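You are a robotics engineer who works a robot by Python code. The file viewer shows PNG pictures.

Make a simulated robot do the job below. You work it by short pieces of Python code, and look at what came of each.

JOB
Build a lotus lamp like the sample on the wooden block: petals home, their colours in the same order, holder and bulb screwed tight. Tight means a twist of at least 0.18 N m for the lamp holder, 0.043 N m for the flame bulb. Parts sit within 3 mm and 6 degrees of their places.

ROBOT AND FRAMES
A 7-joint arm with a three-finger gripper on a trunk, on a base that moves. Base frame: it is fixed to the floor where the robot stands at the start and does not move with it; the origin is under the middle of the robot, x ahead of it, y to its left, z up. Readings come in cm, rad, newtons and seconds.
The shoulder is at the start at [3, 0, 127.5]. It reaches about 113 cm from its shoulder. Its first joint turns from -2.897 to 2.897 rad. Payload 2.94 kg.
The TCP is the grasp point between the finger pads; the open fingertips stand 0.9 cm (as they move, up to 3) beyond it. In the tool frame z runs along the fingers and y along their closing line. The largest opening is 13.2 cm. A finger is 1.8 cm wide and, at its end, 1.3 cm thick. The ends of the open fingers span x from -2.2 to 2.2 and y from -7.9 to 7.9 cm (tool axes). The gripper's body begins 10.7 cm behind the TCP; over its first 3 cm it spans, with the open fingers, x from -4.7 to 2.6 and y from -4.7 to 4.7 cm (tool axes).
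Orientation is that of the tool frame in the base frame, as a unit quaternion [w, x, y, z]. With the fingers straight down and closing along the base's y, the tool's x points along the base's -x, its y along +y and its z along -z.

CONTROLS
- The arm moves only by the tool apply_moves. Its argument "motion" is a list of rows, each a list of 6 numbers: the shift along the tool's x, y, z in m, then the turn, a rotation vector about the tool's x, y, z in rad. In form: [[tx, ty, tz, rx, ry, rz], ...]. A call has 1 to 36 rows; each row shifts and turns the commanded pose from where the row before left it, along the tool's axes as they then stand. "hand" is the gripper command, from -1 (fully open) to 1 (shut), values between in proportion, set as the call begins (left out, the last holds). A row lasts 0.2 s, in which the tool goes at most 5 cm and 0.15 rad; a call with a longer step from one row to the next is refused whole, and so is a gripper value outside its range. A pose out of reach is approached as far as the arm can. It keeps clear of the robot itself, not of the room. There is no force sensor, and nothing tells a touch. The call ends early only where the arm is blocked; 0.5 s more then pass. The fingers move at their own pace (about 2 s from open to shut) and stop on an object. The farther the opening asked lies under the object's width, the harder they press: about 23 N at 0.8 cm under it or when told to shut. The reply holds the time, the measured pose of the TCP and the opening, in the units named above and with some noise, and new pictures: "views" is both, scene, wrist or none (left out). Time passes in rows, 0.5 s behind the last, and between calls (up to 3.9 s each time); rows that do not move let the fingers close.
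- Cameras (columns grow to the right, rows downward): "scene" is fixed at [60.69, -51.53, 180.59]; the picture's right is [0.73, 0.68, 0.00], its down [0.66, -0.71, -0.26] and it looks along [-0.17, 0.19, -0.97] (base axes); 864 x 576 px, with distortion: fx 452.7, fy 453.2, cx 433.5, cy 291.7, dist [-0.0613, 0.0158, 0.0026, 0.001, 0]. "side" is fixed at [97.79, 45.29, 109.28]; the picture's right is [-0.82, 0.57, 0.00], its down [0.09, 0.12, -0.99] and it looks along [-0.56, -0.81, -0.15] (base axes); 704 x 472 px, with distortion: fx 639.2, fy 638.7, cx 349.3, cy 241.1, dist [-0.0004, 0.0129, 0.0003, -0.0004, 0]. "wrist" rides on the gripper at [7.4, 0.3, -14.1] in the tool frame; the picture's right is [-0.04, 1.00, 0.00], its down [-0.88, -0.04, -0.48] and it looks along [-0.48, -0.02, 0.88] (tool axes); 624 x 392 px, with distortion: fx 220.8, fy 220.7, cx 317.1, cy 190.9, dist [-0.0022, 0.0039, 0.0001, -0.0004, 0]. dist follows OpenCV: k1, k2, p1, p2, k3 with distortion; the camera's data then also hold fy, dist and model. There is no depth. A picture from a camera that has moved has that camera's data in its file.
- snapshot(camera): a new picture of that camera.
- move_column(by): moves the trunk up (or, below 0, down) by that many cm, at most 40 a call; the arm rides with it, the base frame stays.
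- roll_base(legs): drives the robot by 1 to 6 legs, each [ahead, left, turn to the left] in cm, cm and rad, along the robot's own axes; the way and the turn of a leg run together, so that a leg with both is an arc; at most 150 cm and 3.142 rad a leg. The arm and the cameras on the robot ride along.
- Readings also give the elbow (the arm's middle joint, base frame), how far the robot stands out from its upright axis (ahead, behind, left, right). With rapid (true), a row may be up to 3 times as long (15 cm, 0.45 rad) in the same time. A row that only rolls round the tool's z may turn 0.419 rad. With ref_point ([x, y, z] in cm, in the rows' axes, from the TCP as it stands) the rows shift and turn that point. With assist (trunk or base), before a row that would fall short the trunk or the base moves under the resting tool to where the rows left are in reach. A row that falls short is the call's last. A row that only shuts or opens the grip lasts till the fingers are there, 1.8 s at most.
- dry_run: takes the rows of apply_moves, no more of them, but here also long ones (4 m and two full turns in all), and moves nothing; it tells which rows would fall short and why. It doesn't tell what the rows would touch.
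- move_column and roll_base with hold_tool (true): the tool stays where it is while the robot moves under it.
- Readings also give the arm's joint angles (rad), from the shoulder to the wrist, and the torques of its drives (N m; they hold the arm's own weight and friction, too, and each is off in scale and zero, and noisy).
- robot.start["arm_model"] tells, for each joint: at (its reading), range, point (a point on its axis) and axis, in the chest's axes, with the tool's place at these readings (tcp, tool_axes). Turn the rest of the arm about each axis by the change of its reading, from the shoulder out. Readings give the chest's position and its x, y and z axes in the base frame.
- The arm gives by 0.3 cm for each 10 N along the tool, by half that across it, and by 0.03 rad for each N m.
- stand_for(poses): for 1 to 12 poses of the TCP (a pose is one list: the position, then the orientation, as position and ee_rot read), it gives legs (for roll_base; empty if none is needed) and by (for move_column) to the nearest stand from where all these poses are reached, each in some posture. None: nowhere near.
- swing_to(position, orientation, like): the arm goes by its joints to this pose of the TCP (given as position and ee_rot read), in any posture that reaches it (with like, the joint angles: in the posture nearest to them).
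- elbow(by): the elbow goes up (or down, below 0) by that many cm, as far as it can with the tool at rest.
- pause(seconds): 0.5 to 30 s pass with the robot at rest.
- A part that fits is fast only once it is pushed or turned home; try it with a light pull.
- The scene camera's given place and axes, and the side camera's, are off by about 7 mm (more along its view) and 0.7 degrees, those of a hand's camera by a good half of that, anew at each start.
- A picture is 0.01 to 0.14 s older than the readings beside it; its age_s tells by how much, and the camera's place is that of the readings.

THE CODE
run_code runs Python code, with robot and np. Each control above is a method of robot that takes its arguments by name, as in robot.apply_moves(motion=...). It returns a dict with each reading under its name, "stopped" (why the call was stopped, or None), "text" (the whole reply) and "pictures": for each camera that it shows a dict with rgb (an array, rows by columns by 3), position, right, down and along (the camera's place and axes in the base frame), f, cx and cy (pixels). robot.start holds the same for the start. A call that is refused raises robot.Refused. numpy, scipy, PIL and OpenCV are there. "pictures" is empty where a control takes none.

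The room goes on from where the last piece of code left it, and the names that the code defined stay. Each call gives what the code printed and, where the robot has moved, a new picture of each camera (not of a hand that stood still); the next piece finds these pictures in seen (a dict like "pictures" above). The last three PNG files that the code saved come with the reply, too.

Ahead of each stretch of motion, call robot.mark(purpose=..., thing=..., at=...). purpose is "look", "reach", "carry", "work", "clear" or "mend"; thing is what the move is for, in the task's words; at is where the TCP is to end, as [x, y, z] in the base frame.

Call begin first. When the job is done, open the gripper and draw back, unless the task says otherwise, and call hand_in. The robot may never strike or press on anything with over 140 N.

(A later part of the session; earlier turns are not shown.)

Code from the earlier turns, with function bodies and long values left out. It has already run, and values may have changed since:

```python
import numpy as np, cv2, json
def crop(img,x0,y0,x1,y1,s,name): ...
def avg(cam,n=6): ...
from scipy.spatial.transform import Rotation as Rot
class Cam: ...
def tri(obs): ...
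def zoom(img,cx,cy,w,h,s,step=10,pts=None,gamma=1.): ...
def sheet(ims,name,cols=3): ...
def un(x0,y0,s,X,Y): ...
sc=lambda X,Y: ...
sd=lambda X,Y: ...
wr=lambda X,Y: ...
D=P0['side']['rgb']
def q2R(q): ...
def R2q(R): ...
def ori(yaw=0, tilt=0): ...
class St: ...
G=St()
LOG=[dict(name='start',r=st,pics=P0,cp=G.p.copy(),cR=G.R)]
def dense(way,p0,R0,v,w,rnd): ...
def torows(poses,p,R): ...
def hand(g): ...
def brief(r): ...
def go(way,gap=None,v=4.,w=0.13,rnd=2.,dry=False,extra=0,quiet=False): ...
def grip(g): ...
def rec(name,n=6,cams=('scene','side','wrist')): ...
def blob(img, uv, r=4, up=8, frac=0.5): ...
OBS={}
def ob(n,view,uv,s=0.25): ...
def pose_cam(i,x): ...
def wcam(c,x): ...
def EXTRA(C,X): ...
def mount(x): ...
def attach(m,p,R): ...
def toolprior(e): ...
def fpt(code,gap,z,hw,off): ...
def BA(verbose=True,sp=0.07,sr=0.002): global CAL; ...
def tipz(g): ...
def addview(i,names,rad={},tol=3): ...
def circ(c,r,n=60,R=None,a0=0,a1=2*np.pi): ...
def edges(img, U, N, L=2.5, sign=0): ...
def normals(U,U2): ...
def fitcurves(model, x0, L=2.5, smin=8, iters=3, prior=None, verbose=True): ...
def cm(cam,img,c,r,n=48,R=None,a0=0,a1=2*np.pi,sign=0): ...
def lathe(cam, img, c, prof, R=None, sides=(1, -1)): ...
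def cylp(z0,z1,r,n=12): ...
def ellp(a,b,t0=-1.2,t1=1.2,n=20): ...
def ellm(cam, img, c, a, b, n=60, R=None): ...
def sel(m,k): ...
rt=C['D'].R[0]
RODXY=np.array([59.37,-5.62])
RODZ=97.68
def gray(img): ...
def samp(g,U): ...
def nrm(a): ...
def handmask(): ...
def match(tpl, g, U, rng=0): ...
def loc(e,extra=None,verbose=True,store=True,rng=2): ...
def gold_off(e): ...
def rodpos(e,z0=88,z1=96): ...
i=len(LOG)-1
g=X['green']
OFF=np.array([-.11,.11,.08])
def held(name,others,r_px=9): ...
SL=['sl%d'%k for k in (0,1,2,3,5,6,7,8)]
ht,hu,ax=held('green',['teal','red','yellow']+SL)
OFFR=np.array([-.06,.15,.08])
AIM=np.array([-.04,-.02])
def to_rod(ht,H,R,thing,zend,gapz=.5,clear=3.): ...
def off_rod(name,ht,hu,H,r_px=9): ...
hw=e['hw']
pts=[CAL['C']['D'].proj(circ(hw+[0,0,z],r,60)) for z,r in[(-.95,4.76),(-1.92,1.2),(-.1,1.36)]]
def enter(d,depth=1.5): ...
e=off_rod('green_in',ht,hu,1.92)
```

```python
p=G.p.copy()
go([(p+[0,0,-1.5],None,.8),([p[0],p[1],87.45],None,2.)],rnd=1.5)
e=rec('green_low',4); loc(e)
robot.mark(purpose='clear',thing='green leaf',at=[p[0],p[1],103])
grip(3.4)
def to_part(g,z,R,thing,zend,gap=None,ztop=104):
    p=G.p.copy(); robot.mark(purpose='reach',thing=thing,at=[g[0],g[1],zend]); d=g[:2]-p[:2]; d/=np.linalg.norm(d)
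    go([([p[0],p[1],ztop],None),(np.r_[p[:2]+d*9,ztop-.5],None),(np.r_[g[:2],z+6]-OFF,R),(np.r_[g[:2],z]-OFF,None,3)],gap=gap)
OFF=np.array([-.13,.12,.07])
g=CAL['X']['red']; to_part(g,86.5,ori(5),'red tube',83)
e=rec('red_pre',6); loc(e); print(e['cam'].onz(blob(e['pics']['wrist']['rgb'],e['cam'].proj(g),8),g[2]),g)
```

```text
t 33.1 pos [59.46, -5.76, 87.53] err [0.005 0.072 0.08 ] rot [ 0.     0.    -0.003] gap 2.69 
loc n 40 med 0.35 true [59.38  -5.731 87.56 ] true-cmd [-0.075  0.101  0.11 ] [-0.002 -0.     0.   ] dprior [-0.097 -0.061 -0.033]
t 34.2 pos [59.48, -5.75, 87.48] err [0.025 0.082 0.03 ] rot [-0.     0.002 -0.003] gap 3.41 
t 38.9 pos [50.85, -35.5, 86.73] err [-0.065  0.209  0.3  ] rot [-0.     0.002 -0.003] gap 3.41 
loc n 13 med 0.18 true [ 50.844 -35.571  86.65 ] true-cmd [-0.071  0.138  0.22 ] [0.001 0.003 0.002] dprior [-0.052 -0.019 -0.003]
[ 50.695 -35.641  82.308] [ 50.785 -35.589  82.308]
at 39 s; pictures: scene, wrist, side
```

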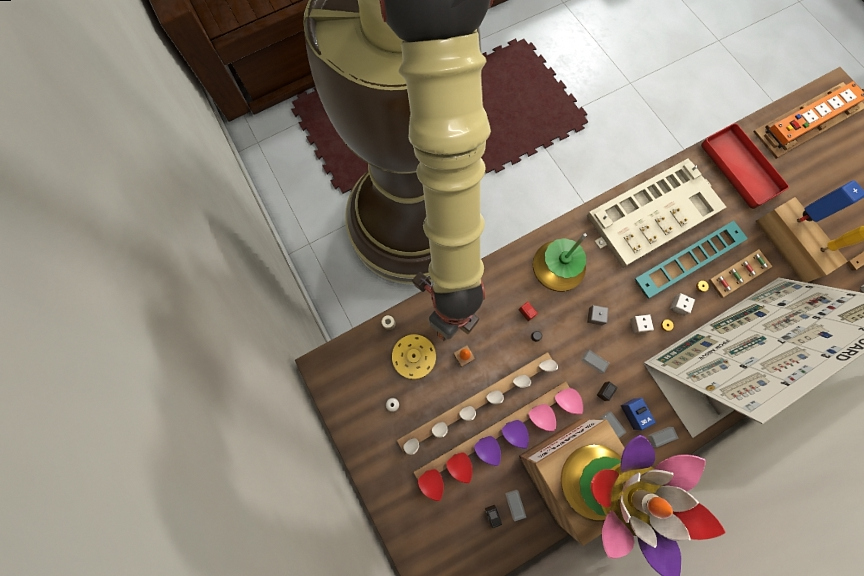

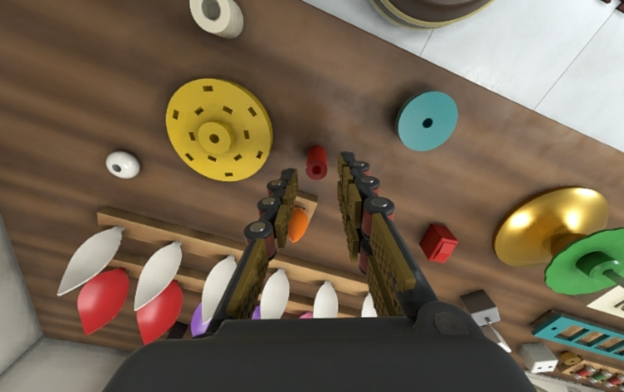

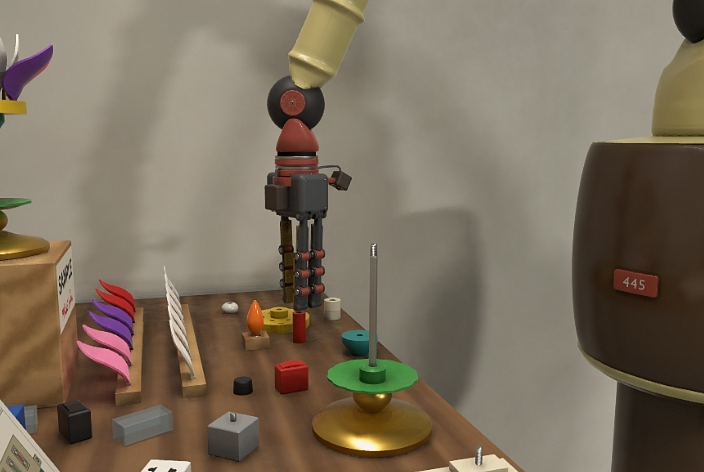

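```python
go([(np.r_[G.p[:2]+[-.11,-.18],82.9],None,1.3)])
grip(1.15)
ht,hu,ax=held('red',['teal','yellow','white']+SL,8)
```

```text
t 40.3 pos [50.74, -35.61, 82.85] err [-0.065  0.279 -0.05 ] rot [-0.     0.002 -0.003] gap 3.41 
t 41.7 pos [50.6, -35.64, 83.18] err [-0.205  0.249  0.28 ] rot [ 0.004  0.    -0.001] gap 1.89 
true-cmd [-0.172  0.249  0.094] [-0.003 -0.001  0.002] moved [-0.086  0.037  0.   ] hole px [317.854 190.644] in tool [-0.069  0.082  0.673]
at 42 s; pictures: scene, wrist, side, a.png
```

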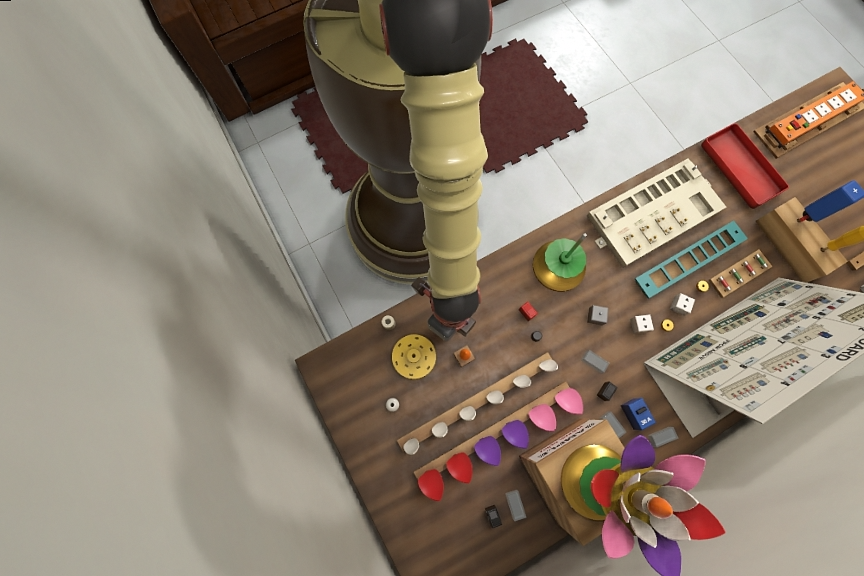

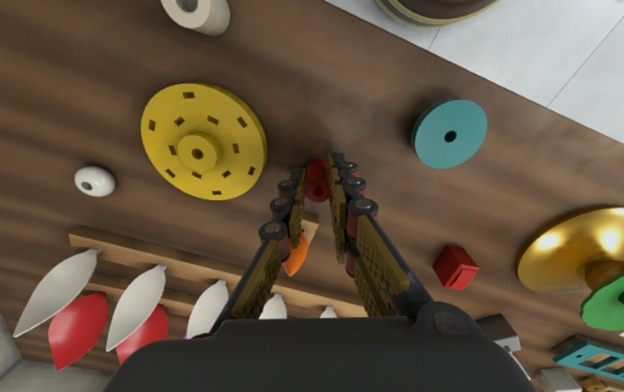

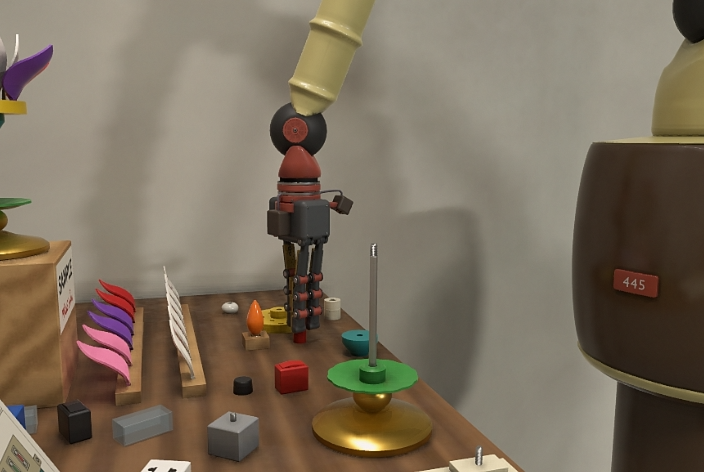

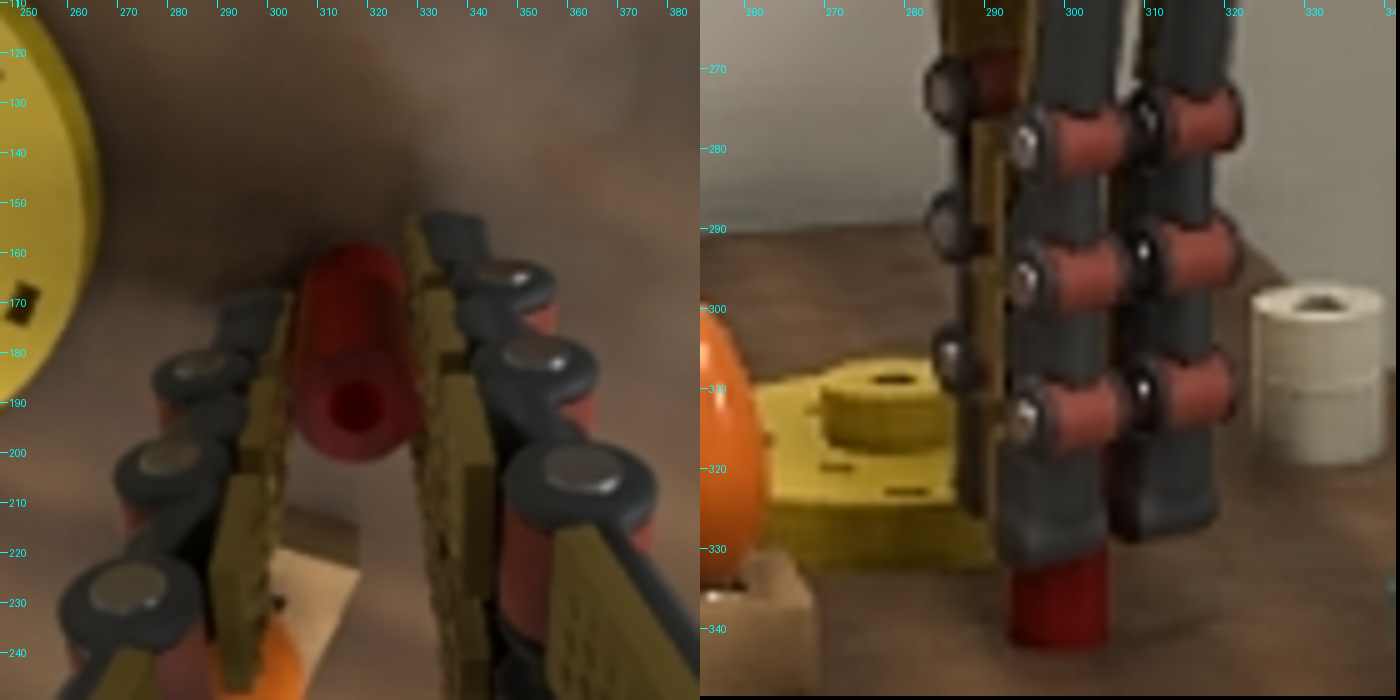

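```python
to_rod(ht,4.6,ori(5),'red tube',90.2)
e=off_rod('red_hover',ht,hu,4.6,8); hw=e['hw']; Di=e['pics']['side']['rgb']; Wi=e['pics']['wrist']['rgb']; C=CAL['C']
xs=fitcurves(lambda x:[lathe(C['D'],Di,np.r_[RODXY,0]+rt*x[0],cylp(hw[2]-4.4,hw[2]-2.7,x[1],20))],[0,1.0],L=2)
xr=fitcurves(lambda x:[lathe(C['D'],Di,np.r_[RODXY,0]+rt*x[0],cylp(92,96,x[1],20))],[0,.39],L=2,smin=4)
xw=fitcurves(lambda x:[cm(e['cam'],Wi,[RODXY[0]+x[0],RODXY[1]+x[1],hw[2]-4.6],1.0,24,a0=np.pi-1.1,a1=np.pi+1.3)],[0,0],L=2,smin=4)
xw2=fitcurves(lambda x:[lathe(e['cam'],Wi,np.r_[RODXY,0]+[0,x[0],0],cylp(86,92,x[1],20))],[0,.39],L=2,smin=4)
sheet([zoom(Wi,317,160,100,100,7),zoom(Di,374,230,70,70,10)],'a.png')
```

```text
t 45.9 pos [59.23, -5.63, 103.5] err [-0.098  0.248  0.127] rot [ 0.002  0.004 -0.003] gap 1.89 
loc n 78 med 0.12 true [ 59.256  -5.613 103.393] true-cmd [-0.072  0.265  0.02 ] [-0.     0.004  0.001] dprior [ 0.079 -0.056 -0.047]
hole px shift [0.098 0.071] hole-rod [-0.049  0.102] bottom above rod 0.4395727005954342 [0.17, -27.52, -19.67, -9.51, -0.08, 0.36, 0.3]
fit [0.062 0.973] n 40 med px 0.011499631624717866
fit [0.02  0.376] n 40 med px 0.012819003143722144
fit [-0.003  0.082] n 23 med px 0.12447458014374982
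fit [0.018 0.369] n 40 med px 0.10470560443818543
at 46 s; pictures: scene, wrist, side, a.png
```

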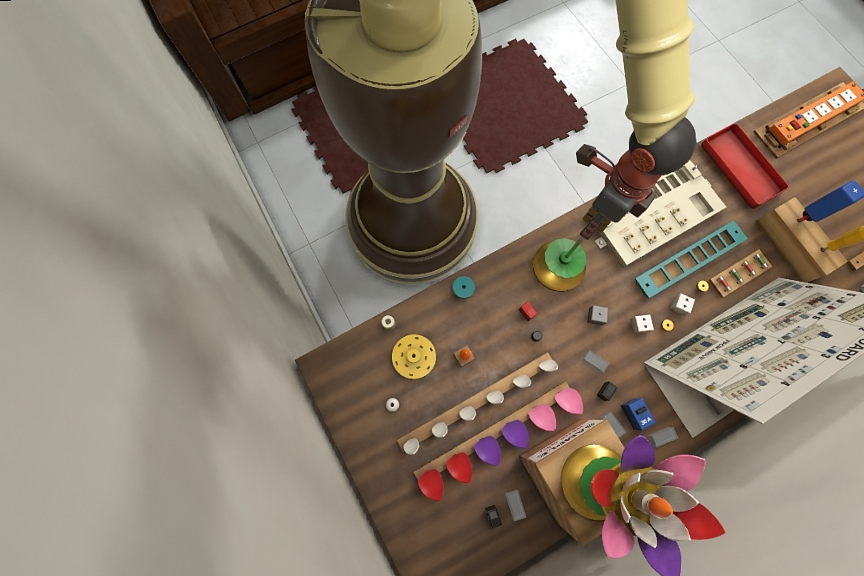

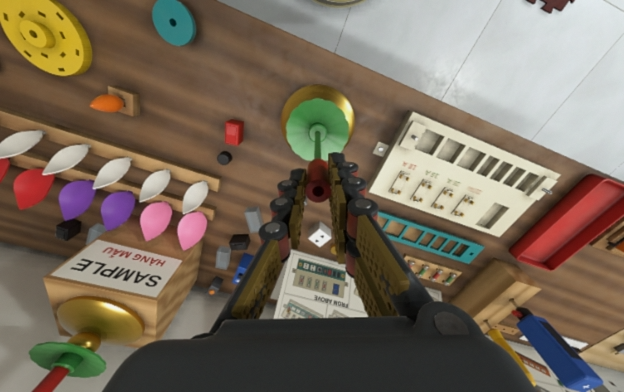

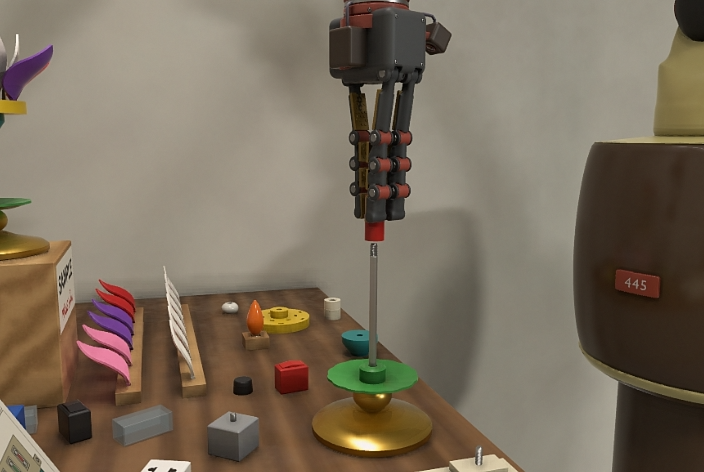

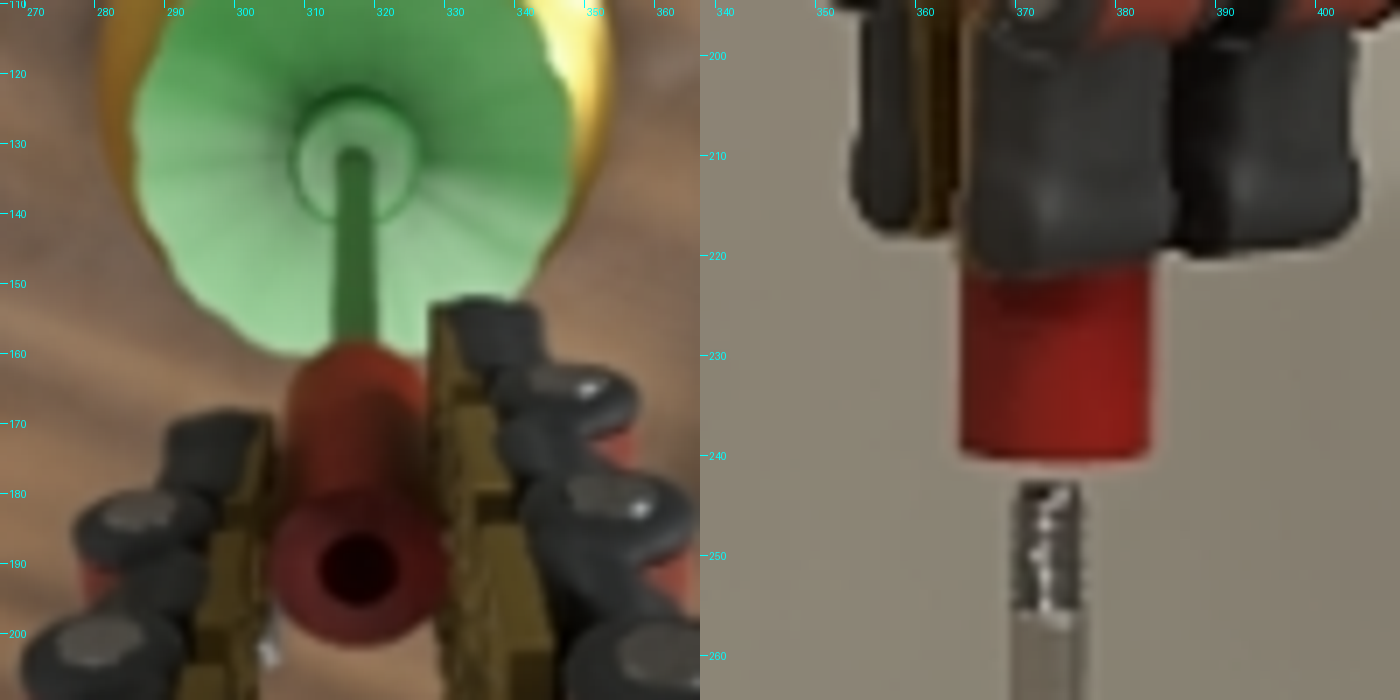

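```python
enter([0,-.11],1.9)
e=off_rod('red_in',ht,hu,4.6,8); Di=e['pics']['side']['rgb']; hw=e['hw']
xs=fitcurves(lambda x:[lathe(C['D'],Di,np.r_[RODXY,0]+rt*x[0],cylp(hw[2]-4.4,hw[2]-2.7,x[1],20))],[0,1.0],L=2)
xr=fitcurves(lambda x:[lathe(C['D'],Di,np.r_[RODXY,0]+rt*x[0],cylp(92,95,x[1],20))],[0,.39],L=2,smin=4)
sheet([zoom(e['pics']['wrist']['rgb'],317,160,100,100,7),zoom(Di,374,240,70,70,10)],'a.png')
```

```text
t 47.5 pos [59.19, -5.75, 101.39] err [-0.138  0.238 -0.083] rot [-0.     0.006 -0.003] gap 1.89 
loc n 77 med 0.12 true [ 59.271  -5.784 101.566] true-cmd [-0.057  0.204  0.093] [0.    0.008 0.001] dprior [-0.011 -0.111  0.133]
hole px shift [-0.473 -0.163] hole-rod [-0.054 -0.112] bottom above rod -1.3873166388356282 [0.33, -28.26, -18.79, -8.87, -0.65, 0.4, 0.45]
fit [-0.051  0.984] n 40 med px 0.1275758318453975
fit [0.019 0.374] n 40 med px 0.000151834687364792
at 47 s; pictures: scene, wrist, side, a.png
```

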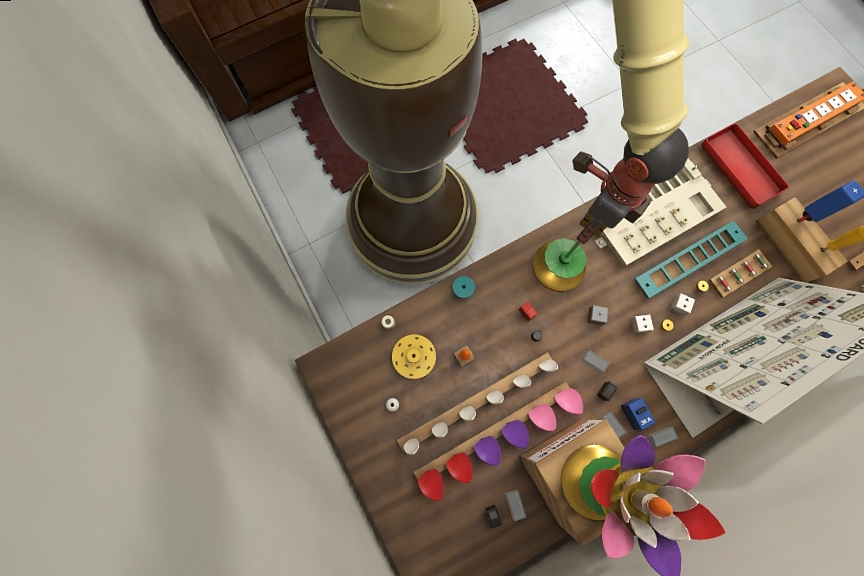

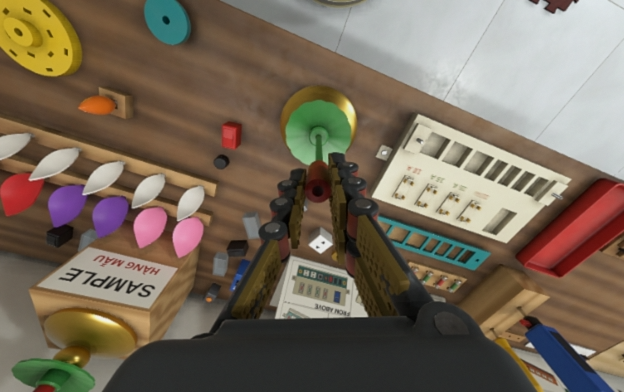

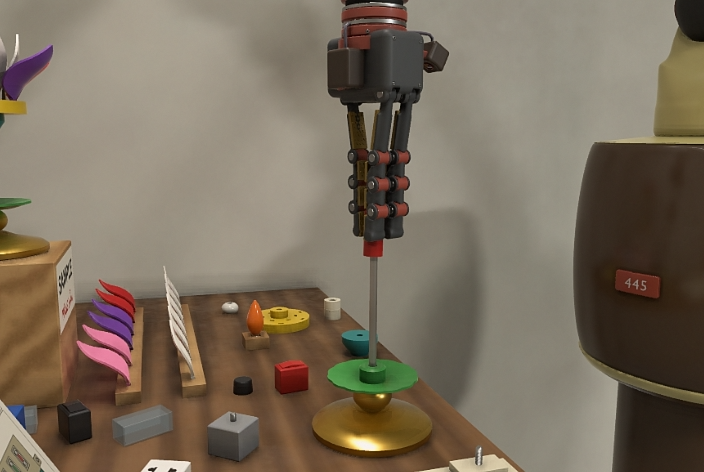

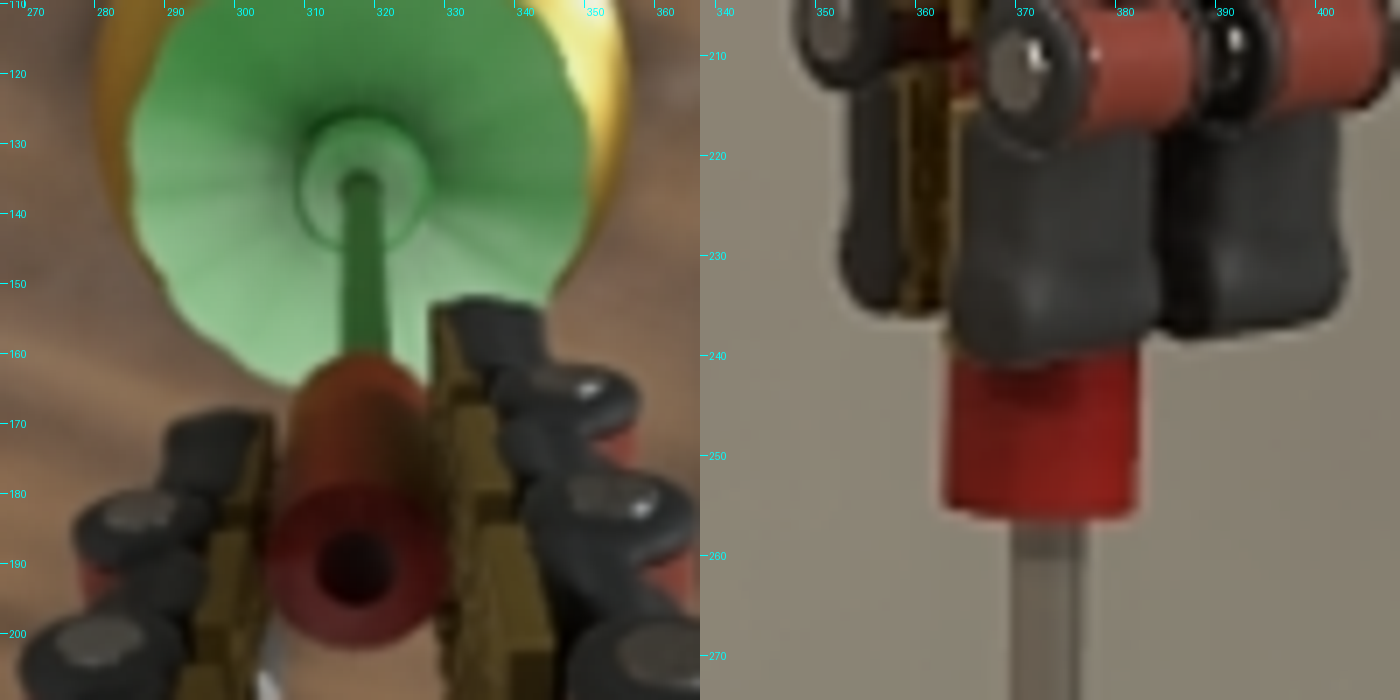

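```python
def tubefit(e,x0,rad=.98,H=4.6):
    Di=e['pics']['side']['rgb']; Wi=e['pics']['wrist']['rgb']; c=e['cam']
    def mod(x):
        b=np.array([RODXY[0]+x[0],RODXY[1]+x[1],x[2]]); R=Rot.from_rotvec([x[3],x[4],0]); top=b+R.apply([0,0,H])
        return [lathe(C['D'],Di,b,cylp(.2,1.4,rad,12),R),cm(C['D'],Di,b,rad,10,R,a0=0,a1=1.9),cm(c,Wi,b,rad,20,R,a0=np.pi-1.0,a1=np.pi+1.2),
                cm(c,Wi,top,.43,24,R),cm(c,Wi,top,rad,20,R,a0=-1,a1=1.2)]
    x=fitcurves(mod,x0,L=2.5,smin=2); return x,mod(x)
xa,ma=tubefit(LOG[-2],[0,.08,98.1,0,0]); xb,mb=tubefit(LOG[-1],[0,-.05,96.5,0,0])
for e_ in LOG[-2:]:
    fitcurves(lambda x:[lathe(e_['cam'],e_['pics']['wrist']['rgb'],np.r_[RODXY,0]+[0,x[0],0],cylp(86,92,x[1],20))],[0,.39],L=2,smin=4)
sheet([zoom(LOG[-2]['pics']['wrist']['rgb'],317,175,64,64,10,pts=[m[1] for m in ma[2:]],gamma=.6),zoom(LOG[-1]['pics']['wrist']['rgb'],317,175,64,64,10,pts=[m[1] for m in mb[2:]],gamma=.6),
zoom(LOG[-2]['pics']['side']['rgb'],374,220,64,64,10,pts=[m[1] for m in ma[:2]],gamma=.6),zoom(LOG[-1]['pics']['side']['rgb'],374,238,64,64,10,pts=[m[1] for m in mb[:2]],gamma=.6)],'a.png',2)
```

```text
fit [-0.031  0.061 98.157 -0.006 -0.003] n 98 med px 0.1237905992526156
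fit [ 0.069 -0.016 96.503  0.025 -0.042] n 97 med px 0.12032814288676225
fit [0.018 0.369] n 40 med px 0.10470560443818543
fit [0.006 0.377] n 40 med px 0.031195396840437054
at 47 s; pictures: a.png
```

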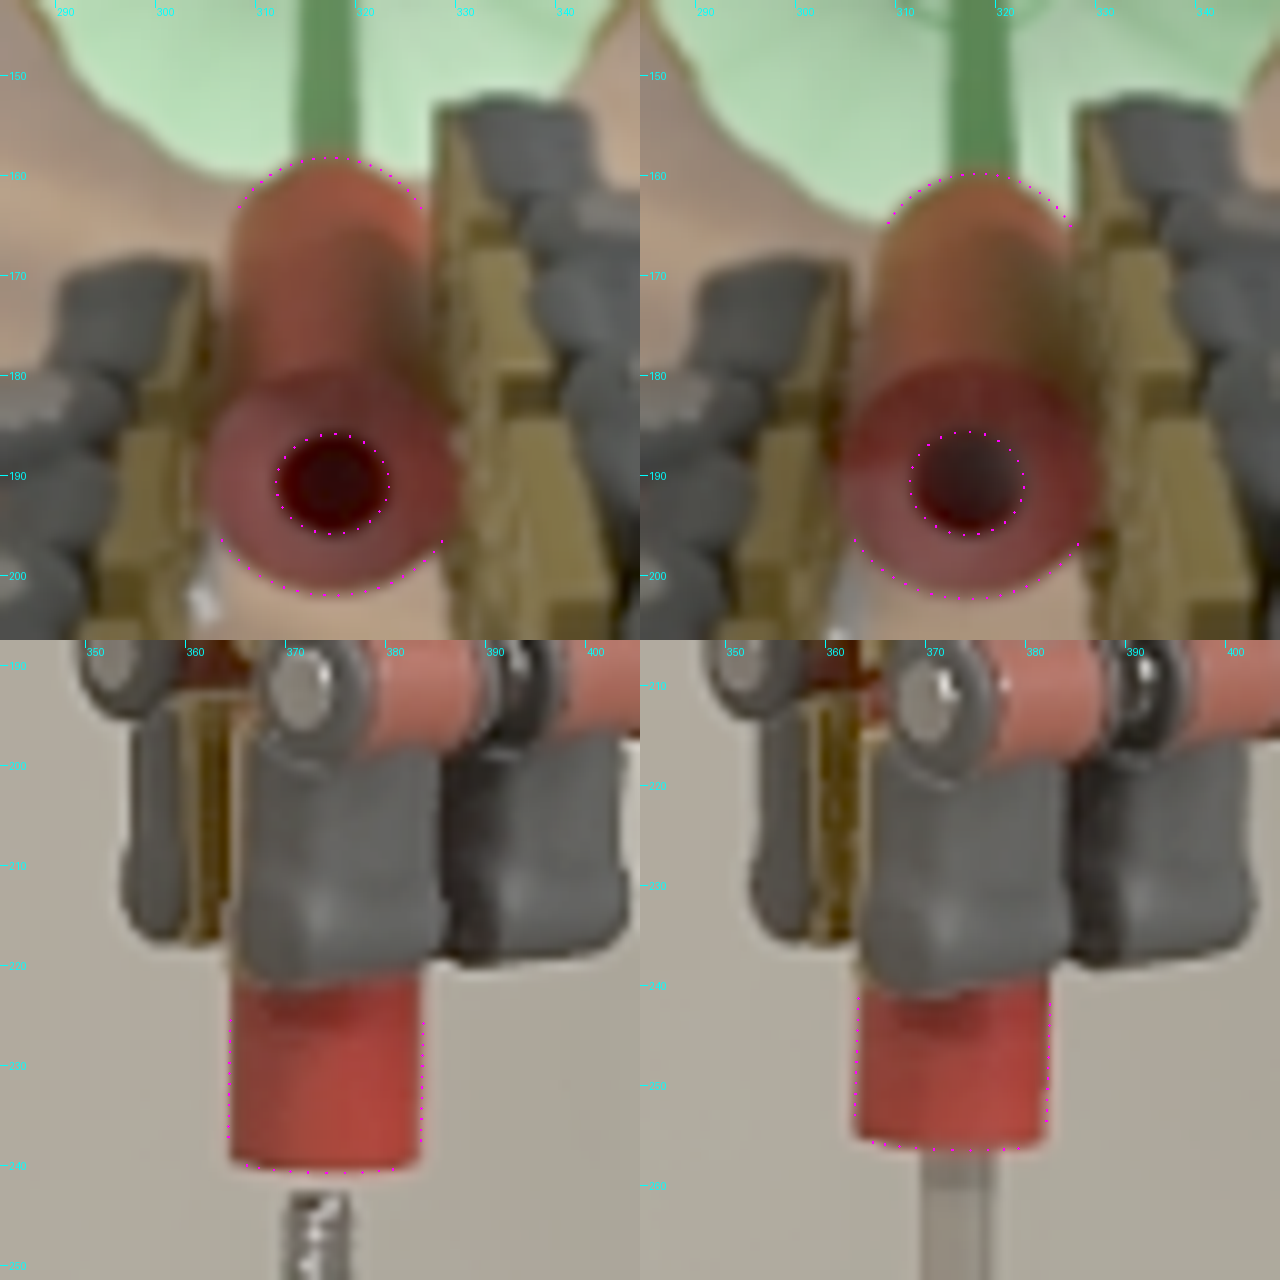

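```python
robot.mark(purpose='carry',thing='red tube',at=[G.p[0],G.p[1],90])
p=G.p+[.01,.06,0]
go([(p+[0,0,-.02],None,.025),(p+[0,0,-1.0],None,.3)],gap=1.65,rnd=1)
e=rec('red_in2',8); loc(e); print(G.last['joint torques'])
xb,mb=tubefit(e,[0,0,95.6,0.01,-.02])
sheet([zoom(e['pics']['wrist']['rgb'],317,175,64,64,10,pts=[m[1] for m in mb[2:]],gamma=.6),zoom(e['pics']['side']['rgb'],374,248,64,64,10,pts=[m[1] for m in mb[:2]],gamma=.6)],'a.png',2)
```

```text
t 49.3 pos [59.3, -5.66, 100.7] err [-0.038  0.268  0.227] rot [-0.004 -0.    -0.001] gap 1.89 
loc n 74 med 0.15 true [ 59.267  -5.776 100.653] true-cmd [-0.072  0.152  0.18 ] [0.003 0.002 0.   ] dprior [-0.006 -0.08  -0.029]
[0.97, -26.41, -17.8, -8.69, -0.64, 0.57, 0.35]
fit [ 0.055  0.012 95.646  0.031 -0.041] n 97 med px 0.11748335937744714
at 49 s; pictures: scene, wrist, side, a.png
```

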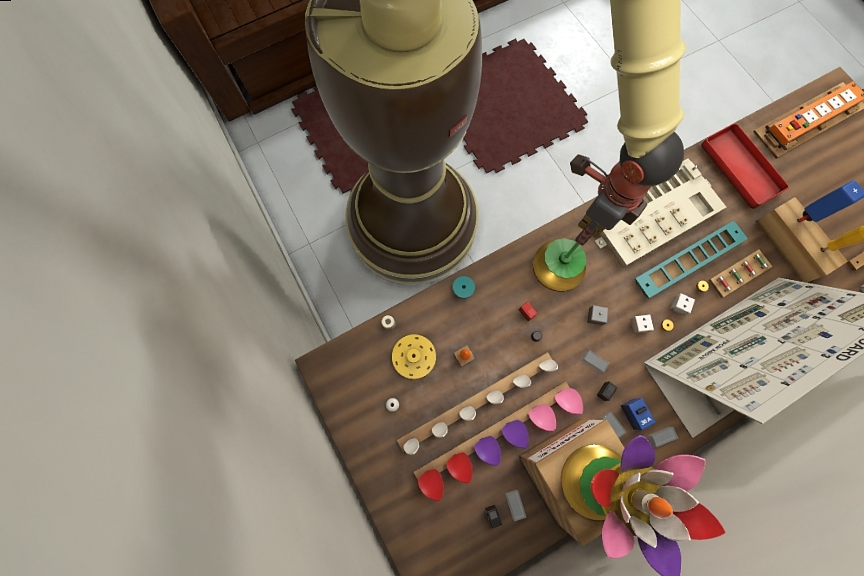

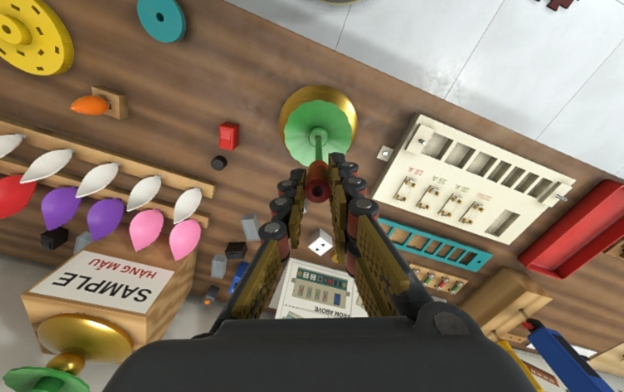

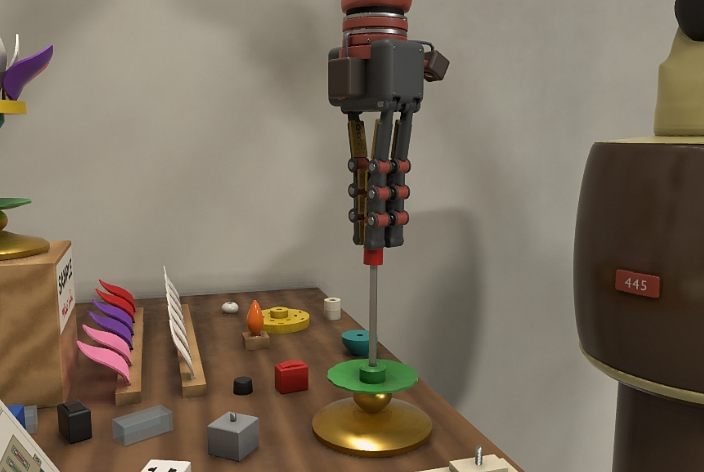

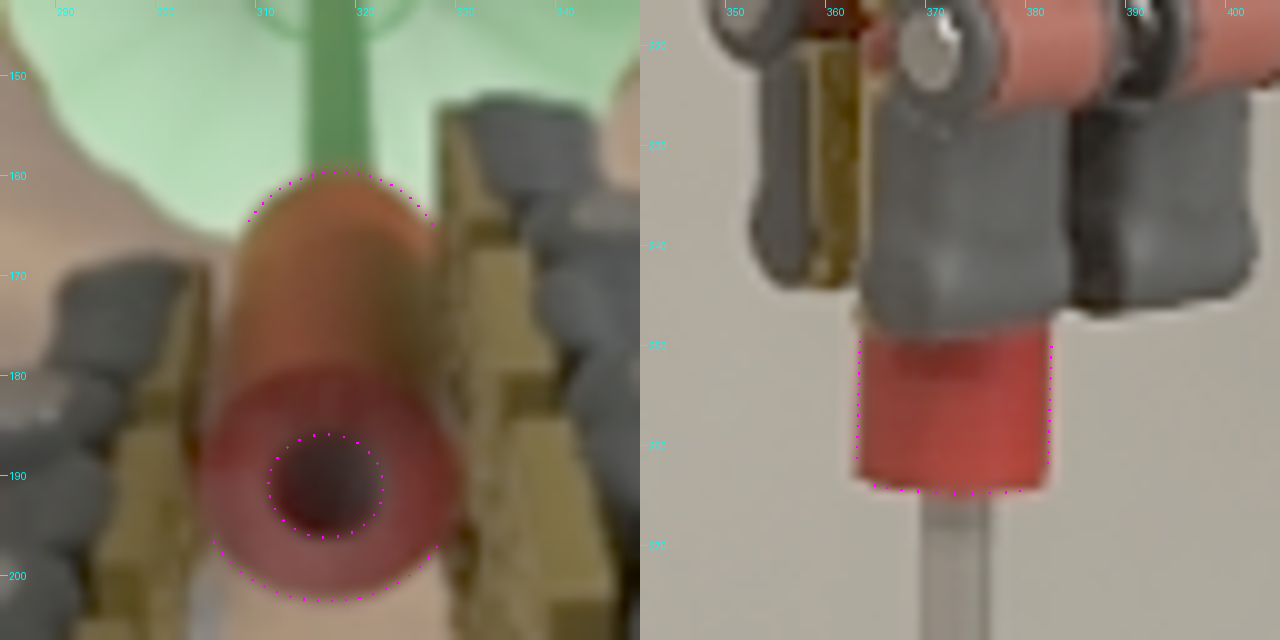

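```python
p=G.p+[.02,.03,0]
go([(p+[0,0,-3.5],None,.6)],rnd=1)
e=rec('red_in3',6); loc(e); xb,mb=tubefit(e,[0,0,92.2,0.01,-.02]); print(G.last['joint torques'])
fitcurves(lambda x:[lathe(C['D'],e['pics']['side']['rgb'],np.r_[RODXY,0]+rt*x[0],cylp(89,91.5,x[1],20))],[0,.39],L=2,smin=4)
if abs(e['T'][0][2]-xb[2]-5.0)<.2:
    go([([p[0],p[1],89.85],None,1.6)],rnd=1.5)
    e=rec('red_low',6); loc(e)
zoom(e['pics']['side']['rgb'],374,340,120,120,7).save('a.png')
```

```text
t 51.0 pos [59.28, -5.78, 97.22] err [-0.078  0.118  0.247] rot [-0.004  0.002 -0.001] gap 1.89 
loc n 68 med 0.2 true [59.24  -5.757 97.092] true-cmd [-0.118  0.141  0.119] [0.003 0.001 0.   ] dprior [-0.057 -0.     0.018]
fit [-0.031 -0.013 92.299  0.004 -0.001] n 86 med px 0.09515096252272126
[1.37, -27.71, -17.62, -7.62, -0.46, 0.25, 0.21]
fit [0.014 0.406] n 40 med px 0.025063929642795826
at 51 s; pictures: scene, wrist, side, a.png
```

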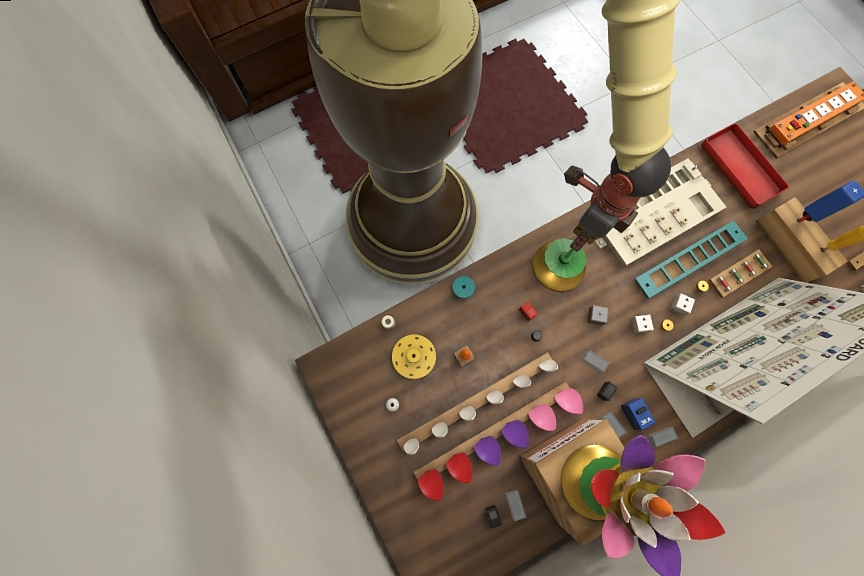

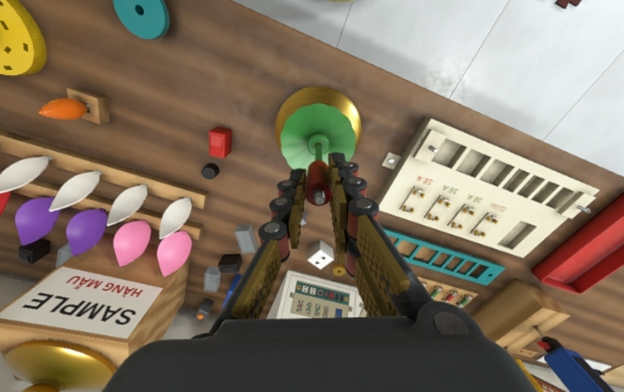

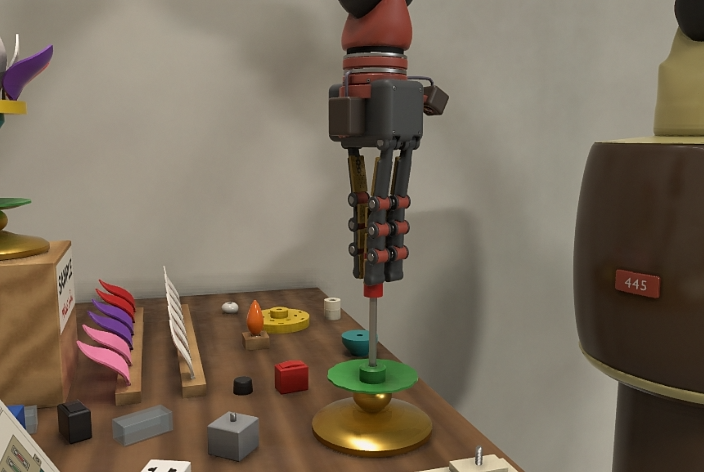

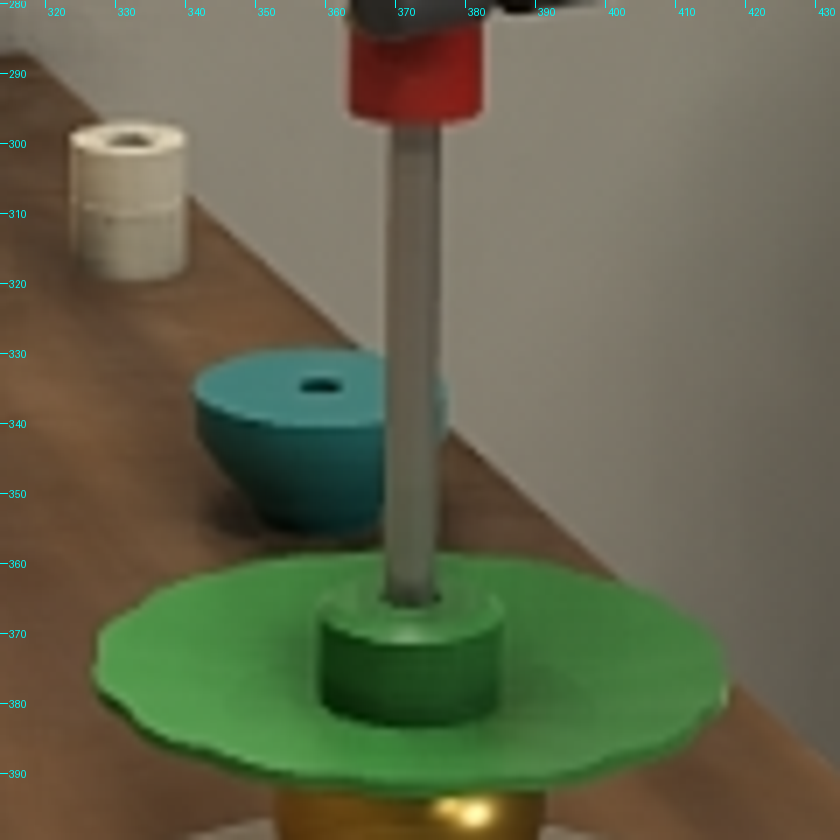

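```python
p=G.p.copy()
go([([p[0],p[1],89.65],None,1.6)],rnd=1.5)
robot.mark(purpose='clear',thing='red tube',at=[p[0],p[1],103])
grip(4.2)
g=CAL['X']['white']; to_part(g,84.5,ori(5),'white bead',81)
e=rec('white_pre',8); i=len(LOG)-1
addview(i,['white','yellow','holder','teal']+['sl%d'%k for k in (0,1,2,3,4,5,10,11)],tol=5); BA(False); print(CAL['T'][i][0]-e['cp'],CAL['X']['white'])
g=CAL['X']['white']; C=CAL['C']
x=fitcurves(lambda x:[ellm(C[v],LOG[v]['pics']['wrist']['rgb'],np.array([*g[:2],x[2]]),x[0],x[1]) for v in(1,i,i-1) if v in C]+[ellm(C['D'],D,np.array([*g[:2],x[2]]),x[0],x[1])],[1.5,1.05,78.65],smin=5)
```

```text
t 52.8 pos [59.29, -5.74, 89.77] err [-0.068  0.158  0.12 ] rot [-0.004  0.002 -0.001] gap 1.89 
t 53.8 pos [59.17, -5.79, 89.67] err [-0.188  0.108  0.02 ] rot [-0.004  0.004 -0.001] gap 4.19 
t 59.3 pos [52.8, -56.26, 84.71] err [-0.182  0.064  0.28 ] rot [-0.002 -0.    -0.003] gap 4.19 
white [317.545 167.586] [-1.647 -1.718] True
yellow [450.838 134.44 ] [-1.137  0.191] True
sl0 [493.436 104.284] [-1.188  0.214] True
sl1 [477.741 152.504] [-1.058  0.144] True
sl2 [433.538 174.369] [-1.245  0.238] True
sl3 [399.102 154.985] [-1.243  0.323] True
sl4 [406.243 107.614] [-1.41   0.119] True
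sl5 [456.41   77.863] [-1.342  0.209] True
sl10 [413.551 131.983] [-1.693  0.375] True
sl11 [434.072 103.567] [-1.28   0.175] True
[-0.122  0.12   0.247] [ 52.834 -56.279  79.515]
fit [ 1.466  0.964 78.773] n 173 med px 0.12570387633577038
at 59 s; pictures: scene, wrist, side
```

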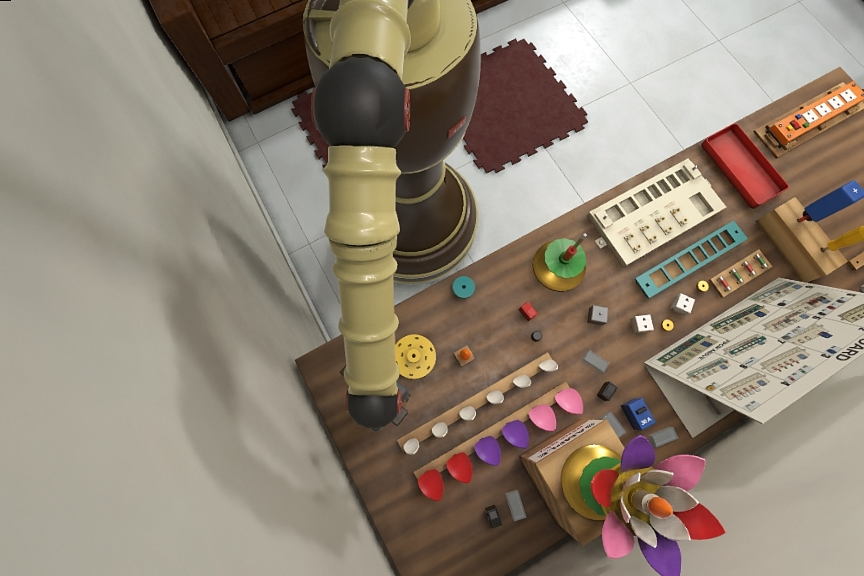

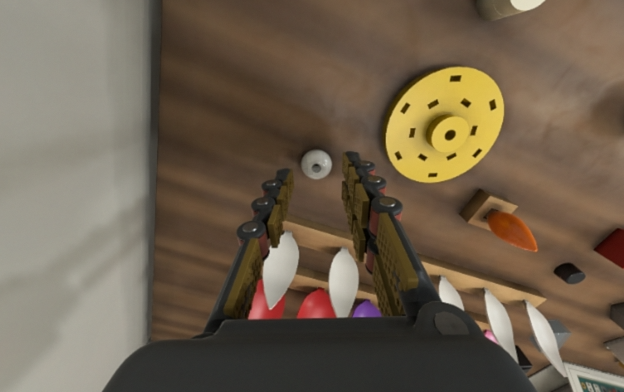

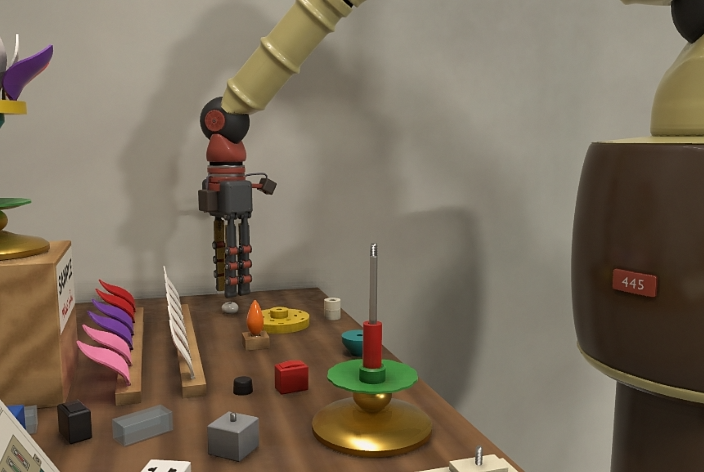

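```python
del OBS['white'][i]; BA(False); C=CAL['C']; g=CAL['X']['white']; Wi=e['pics']['wrist']['rgb']
x=fitcurves(lambda x:[ellm(C[i],Wi,np.array([x[0],x[1],78.65]),x[2],1.05)],[g[0],g[1],1.47],smin=5); print(g,CAL['T'][i][0],CAL['T'][i][0]-e['cp'])
xh=fitcurves(lambda x:[cm(C[i],Wi,[x[0],x[1],79.6],.43,sign=1)],g[:2],smin=3)
zoom(Wi,316,165,44,44,16,pts=[cm(C[i],Wi,[xh[0],xh[1],79.6],.43)[1],ellm(C[i],Wi,np.array([x[0],x[1],78.65]),x[2],1.05)[1]]).save('a.png')
```

```text
fit [ 52.867 -56.277   1.474] n 60 med px 0.11100304301072524
[ 52.866 -56.252  79.561] [ 52.844 -56.213  84.661] [-0.138  0.111  0.231]
fit [ 52.855 -56.285] n 48 med px 0.12164704181581208
at 59 s; pictures: a.png
```

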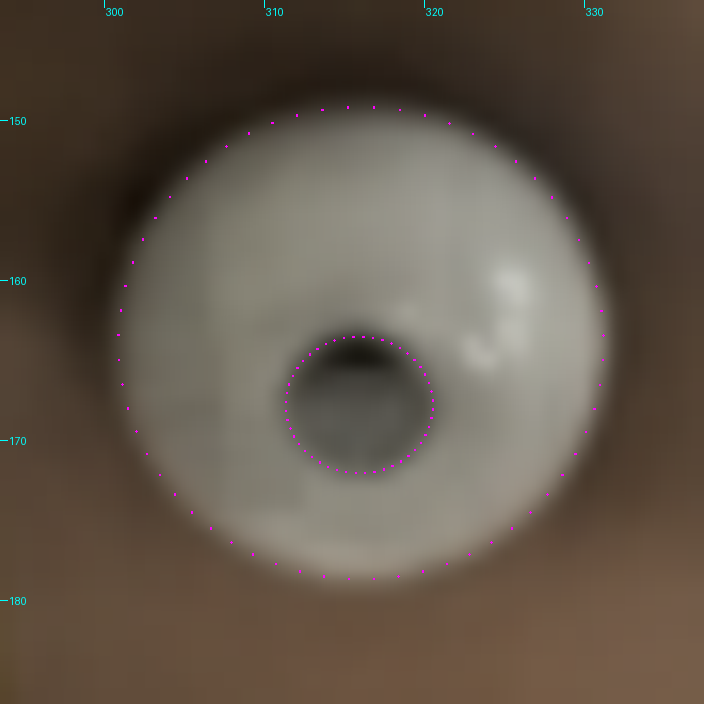

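```python
go([(np.r_[G.p[:2]+[-.02,-.12],80.82],None,1.2)])
grip(2.1)
def holefit(c,img,X0,r=.43,z=None):
    z=X0[2] if z is None else z
    x=fitcurves(lambda x:[cm(c,img,[x[0],x[1],z],r,sign=1)],X0[:2],smin=2,L=3,verbose=False); return np.r_[x,z]
def held(name,others,r=.43,ztop=None):
    e=rec(name+'_grip',8); i=len(LOG)-1
    import io,contextlib
    with contextlib.redirect_stdout(io.StringIO()): addview(i,others,tol=6)
    BA(False); T=CAL['T'][i]; c=CAL['C'][i]; Xn=CAL['X'][name].copy(); img=e['pics']['wrist']['rgb']; e['cam']=c; e['T']=T
    if ztop: Xn[2]=ztop
    h=holefit(c,img,Xn,r); ht=T[1].inv().apply(h-T[0])
    print('true-cmd',T[0]-e['cp'],(T[1]*e['cR'].inv()).as_rotvec(),'moved',h-Xn,'in tool',ht)
    return ht,c.proj(h)
def off_rod(name,ht,hu,H,r=.43):
    e=rec(name,8); p,R=loc(e); img=e['pics']['wrist']['rgb']
    hw=p+R.apply(ht); h2=holefit(e['cam'],img,hw,r); print('hole shift',h2-hw,'hole-rod',h2[:2]-RODXY,'bottom above rod',hw[2]-H-RODZ,G.last['joint torques'])
    e['hw']=h2; return e
ht,hu=held('white',['yellow']+['sl%d'%k for k in (0,1,2,3,4,5,11)],ztop=79.6)
AIM=np.array([-.02,0]); OFFR=np.array([-.07,.17,.08])
to_rod(ht,1.9,ori(5),'white bead',92.7)
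e=off_rod('white_hover',ht,hu,1.9); hw=e['hw']; C=CAL['C']; Wi=e['pics']['wrist']['rgb']; Di=e['pics']['side']['rgb']
x=fitcurves(lambda x:[ellm(e['cam'],Wi,np.array([RODXY[0]+x[0],RODXY[1]+x[1],hw[2]-.95]),1.474,1.05)],hw[:2]-RODXY,smin=5)
def rody(e,z0,z1): return fitcurves(lambda x:[lathe(e['cam'],e['pics']['wrist']['rgb'],np.r_[RODXY,0]+[0,x[0],0],cylp(z0,z1,x[1],20))],[0,.38],L=2,smin=4)
rody(e,89.8,93)
sheet([zoom(Wi,317,165,70,70,10),zoom(Di,374,230,70,70,10,pts=[ellm(C['D'],Di,hw-[0,0,.95],1.474,1.05)[1]])],'a.png')
```

```text
t 60.9 pos [52.78, -56.27, 81.08] err [-0.182  0.174  0.26 ] rot [-0.002 -0.    -0.003] gap 4.19 
t 62.2 pos [52.77, -56.31, 81.05] err [-0.192  0.134  0.23 ] rot [-0.     0.002 -0.003] gap 2.85 
true-cmd [-0.15   0.142  0.159] [0.001 0.001 0.003] moved [-0.011  0.04   0.   ] in tool [-0.076  0.066  1.379]
t 67.3 pos [59.34, -5.75, 101.46] err [-0.01   0.113  0.081] rot [-0.002  0.002 -0.003] gap 2.85 
loc n 76 med 0.14 true [ 59.312  -5.658 101.458] true-cmd [-0.038  0.204  0.079] [0.001 0.004 0.   ] dprior [-0.017  0.106  0.076]
hole shift [0.006 0.025 0.   ] hole-rod [0.013 0.06 ] bottom above rod 0.4989386127530224 [-0.33, -27.01, -20.39, -10.44, -0.15, 0.24, 0.29]
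fit [0.041 0.056] n 52 med px 0.25393021170482594
fit [0.011 0.358] n 39 med px 0.12133675277452105
at 67 s; pictures: scene, wrist, side, a.png
```

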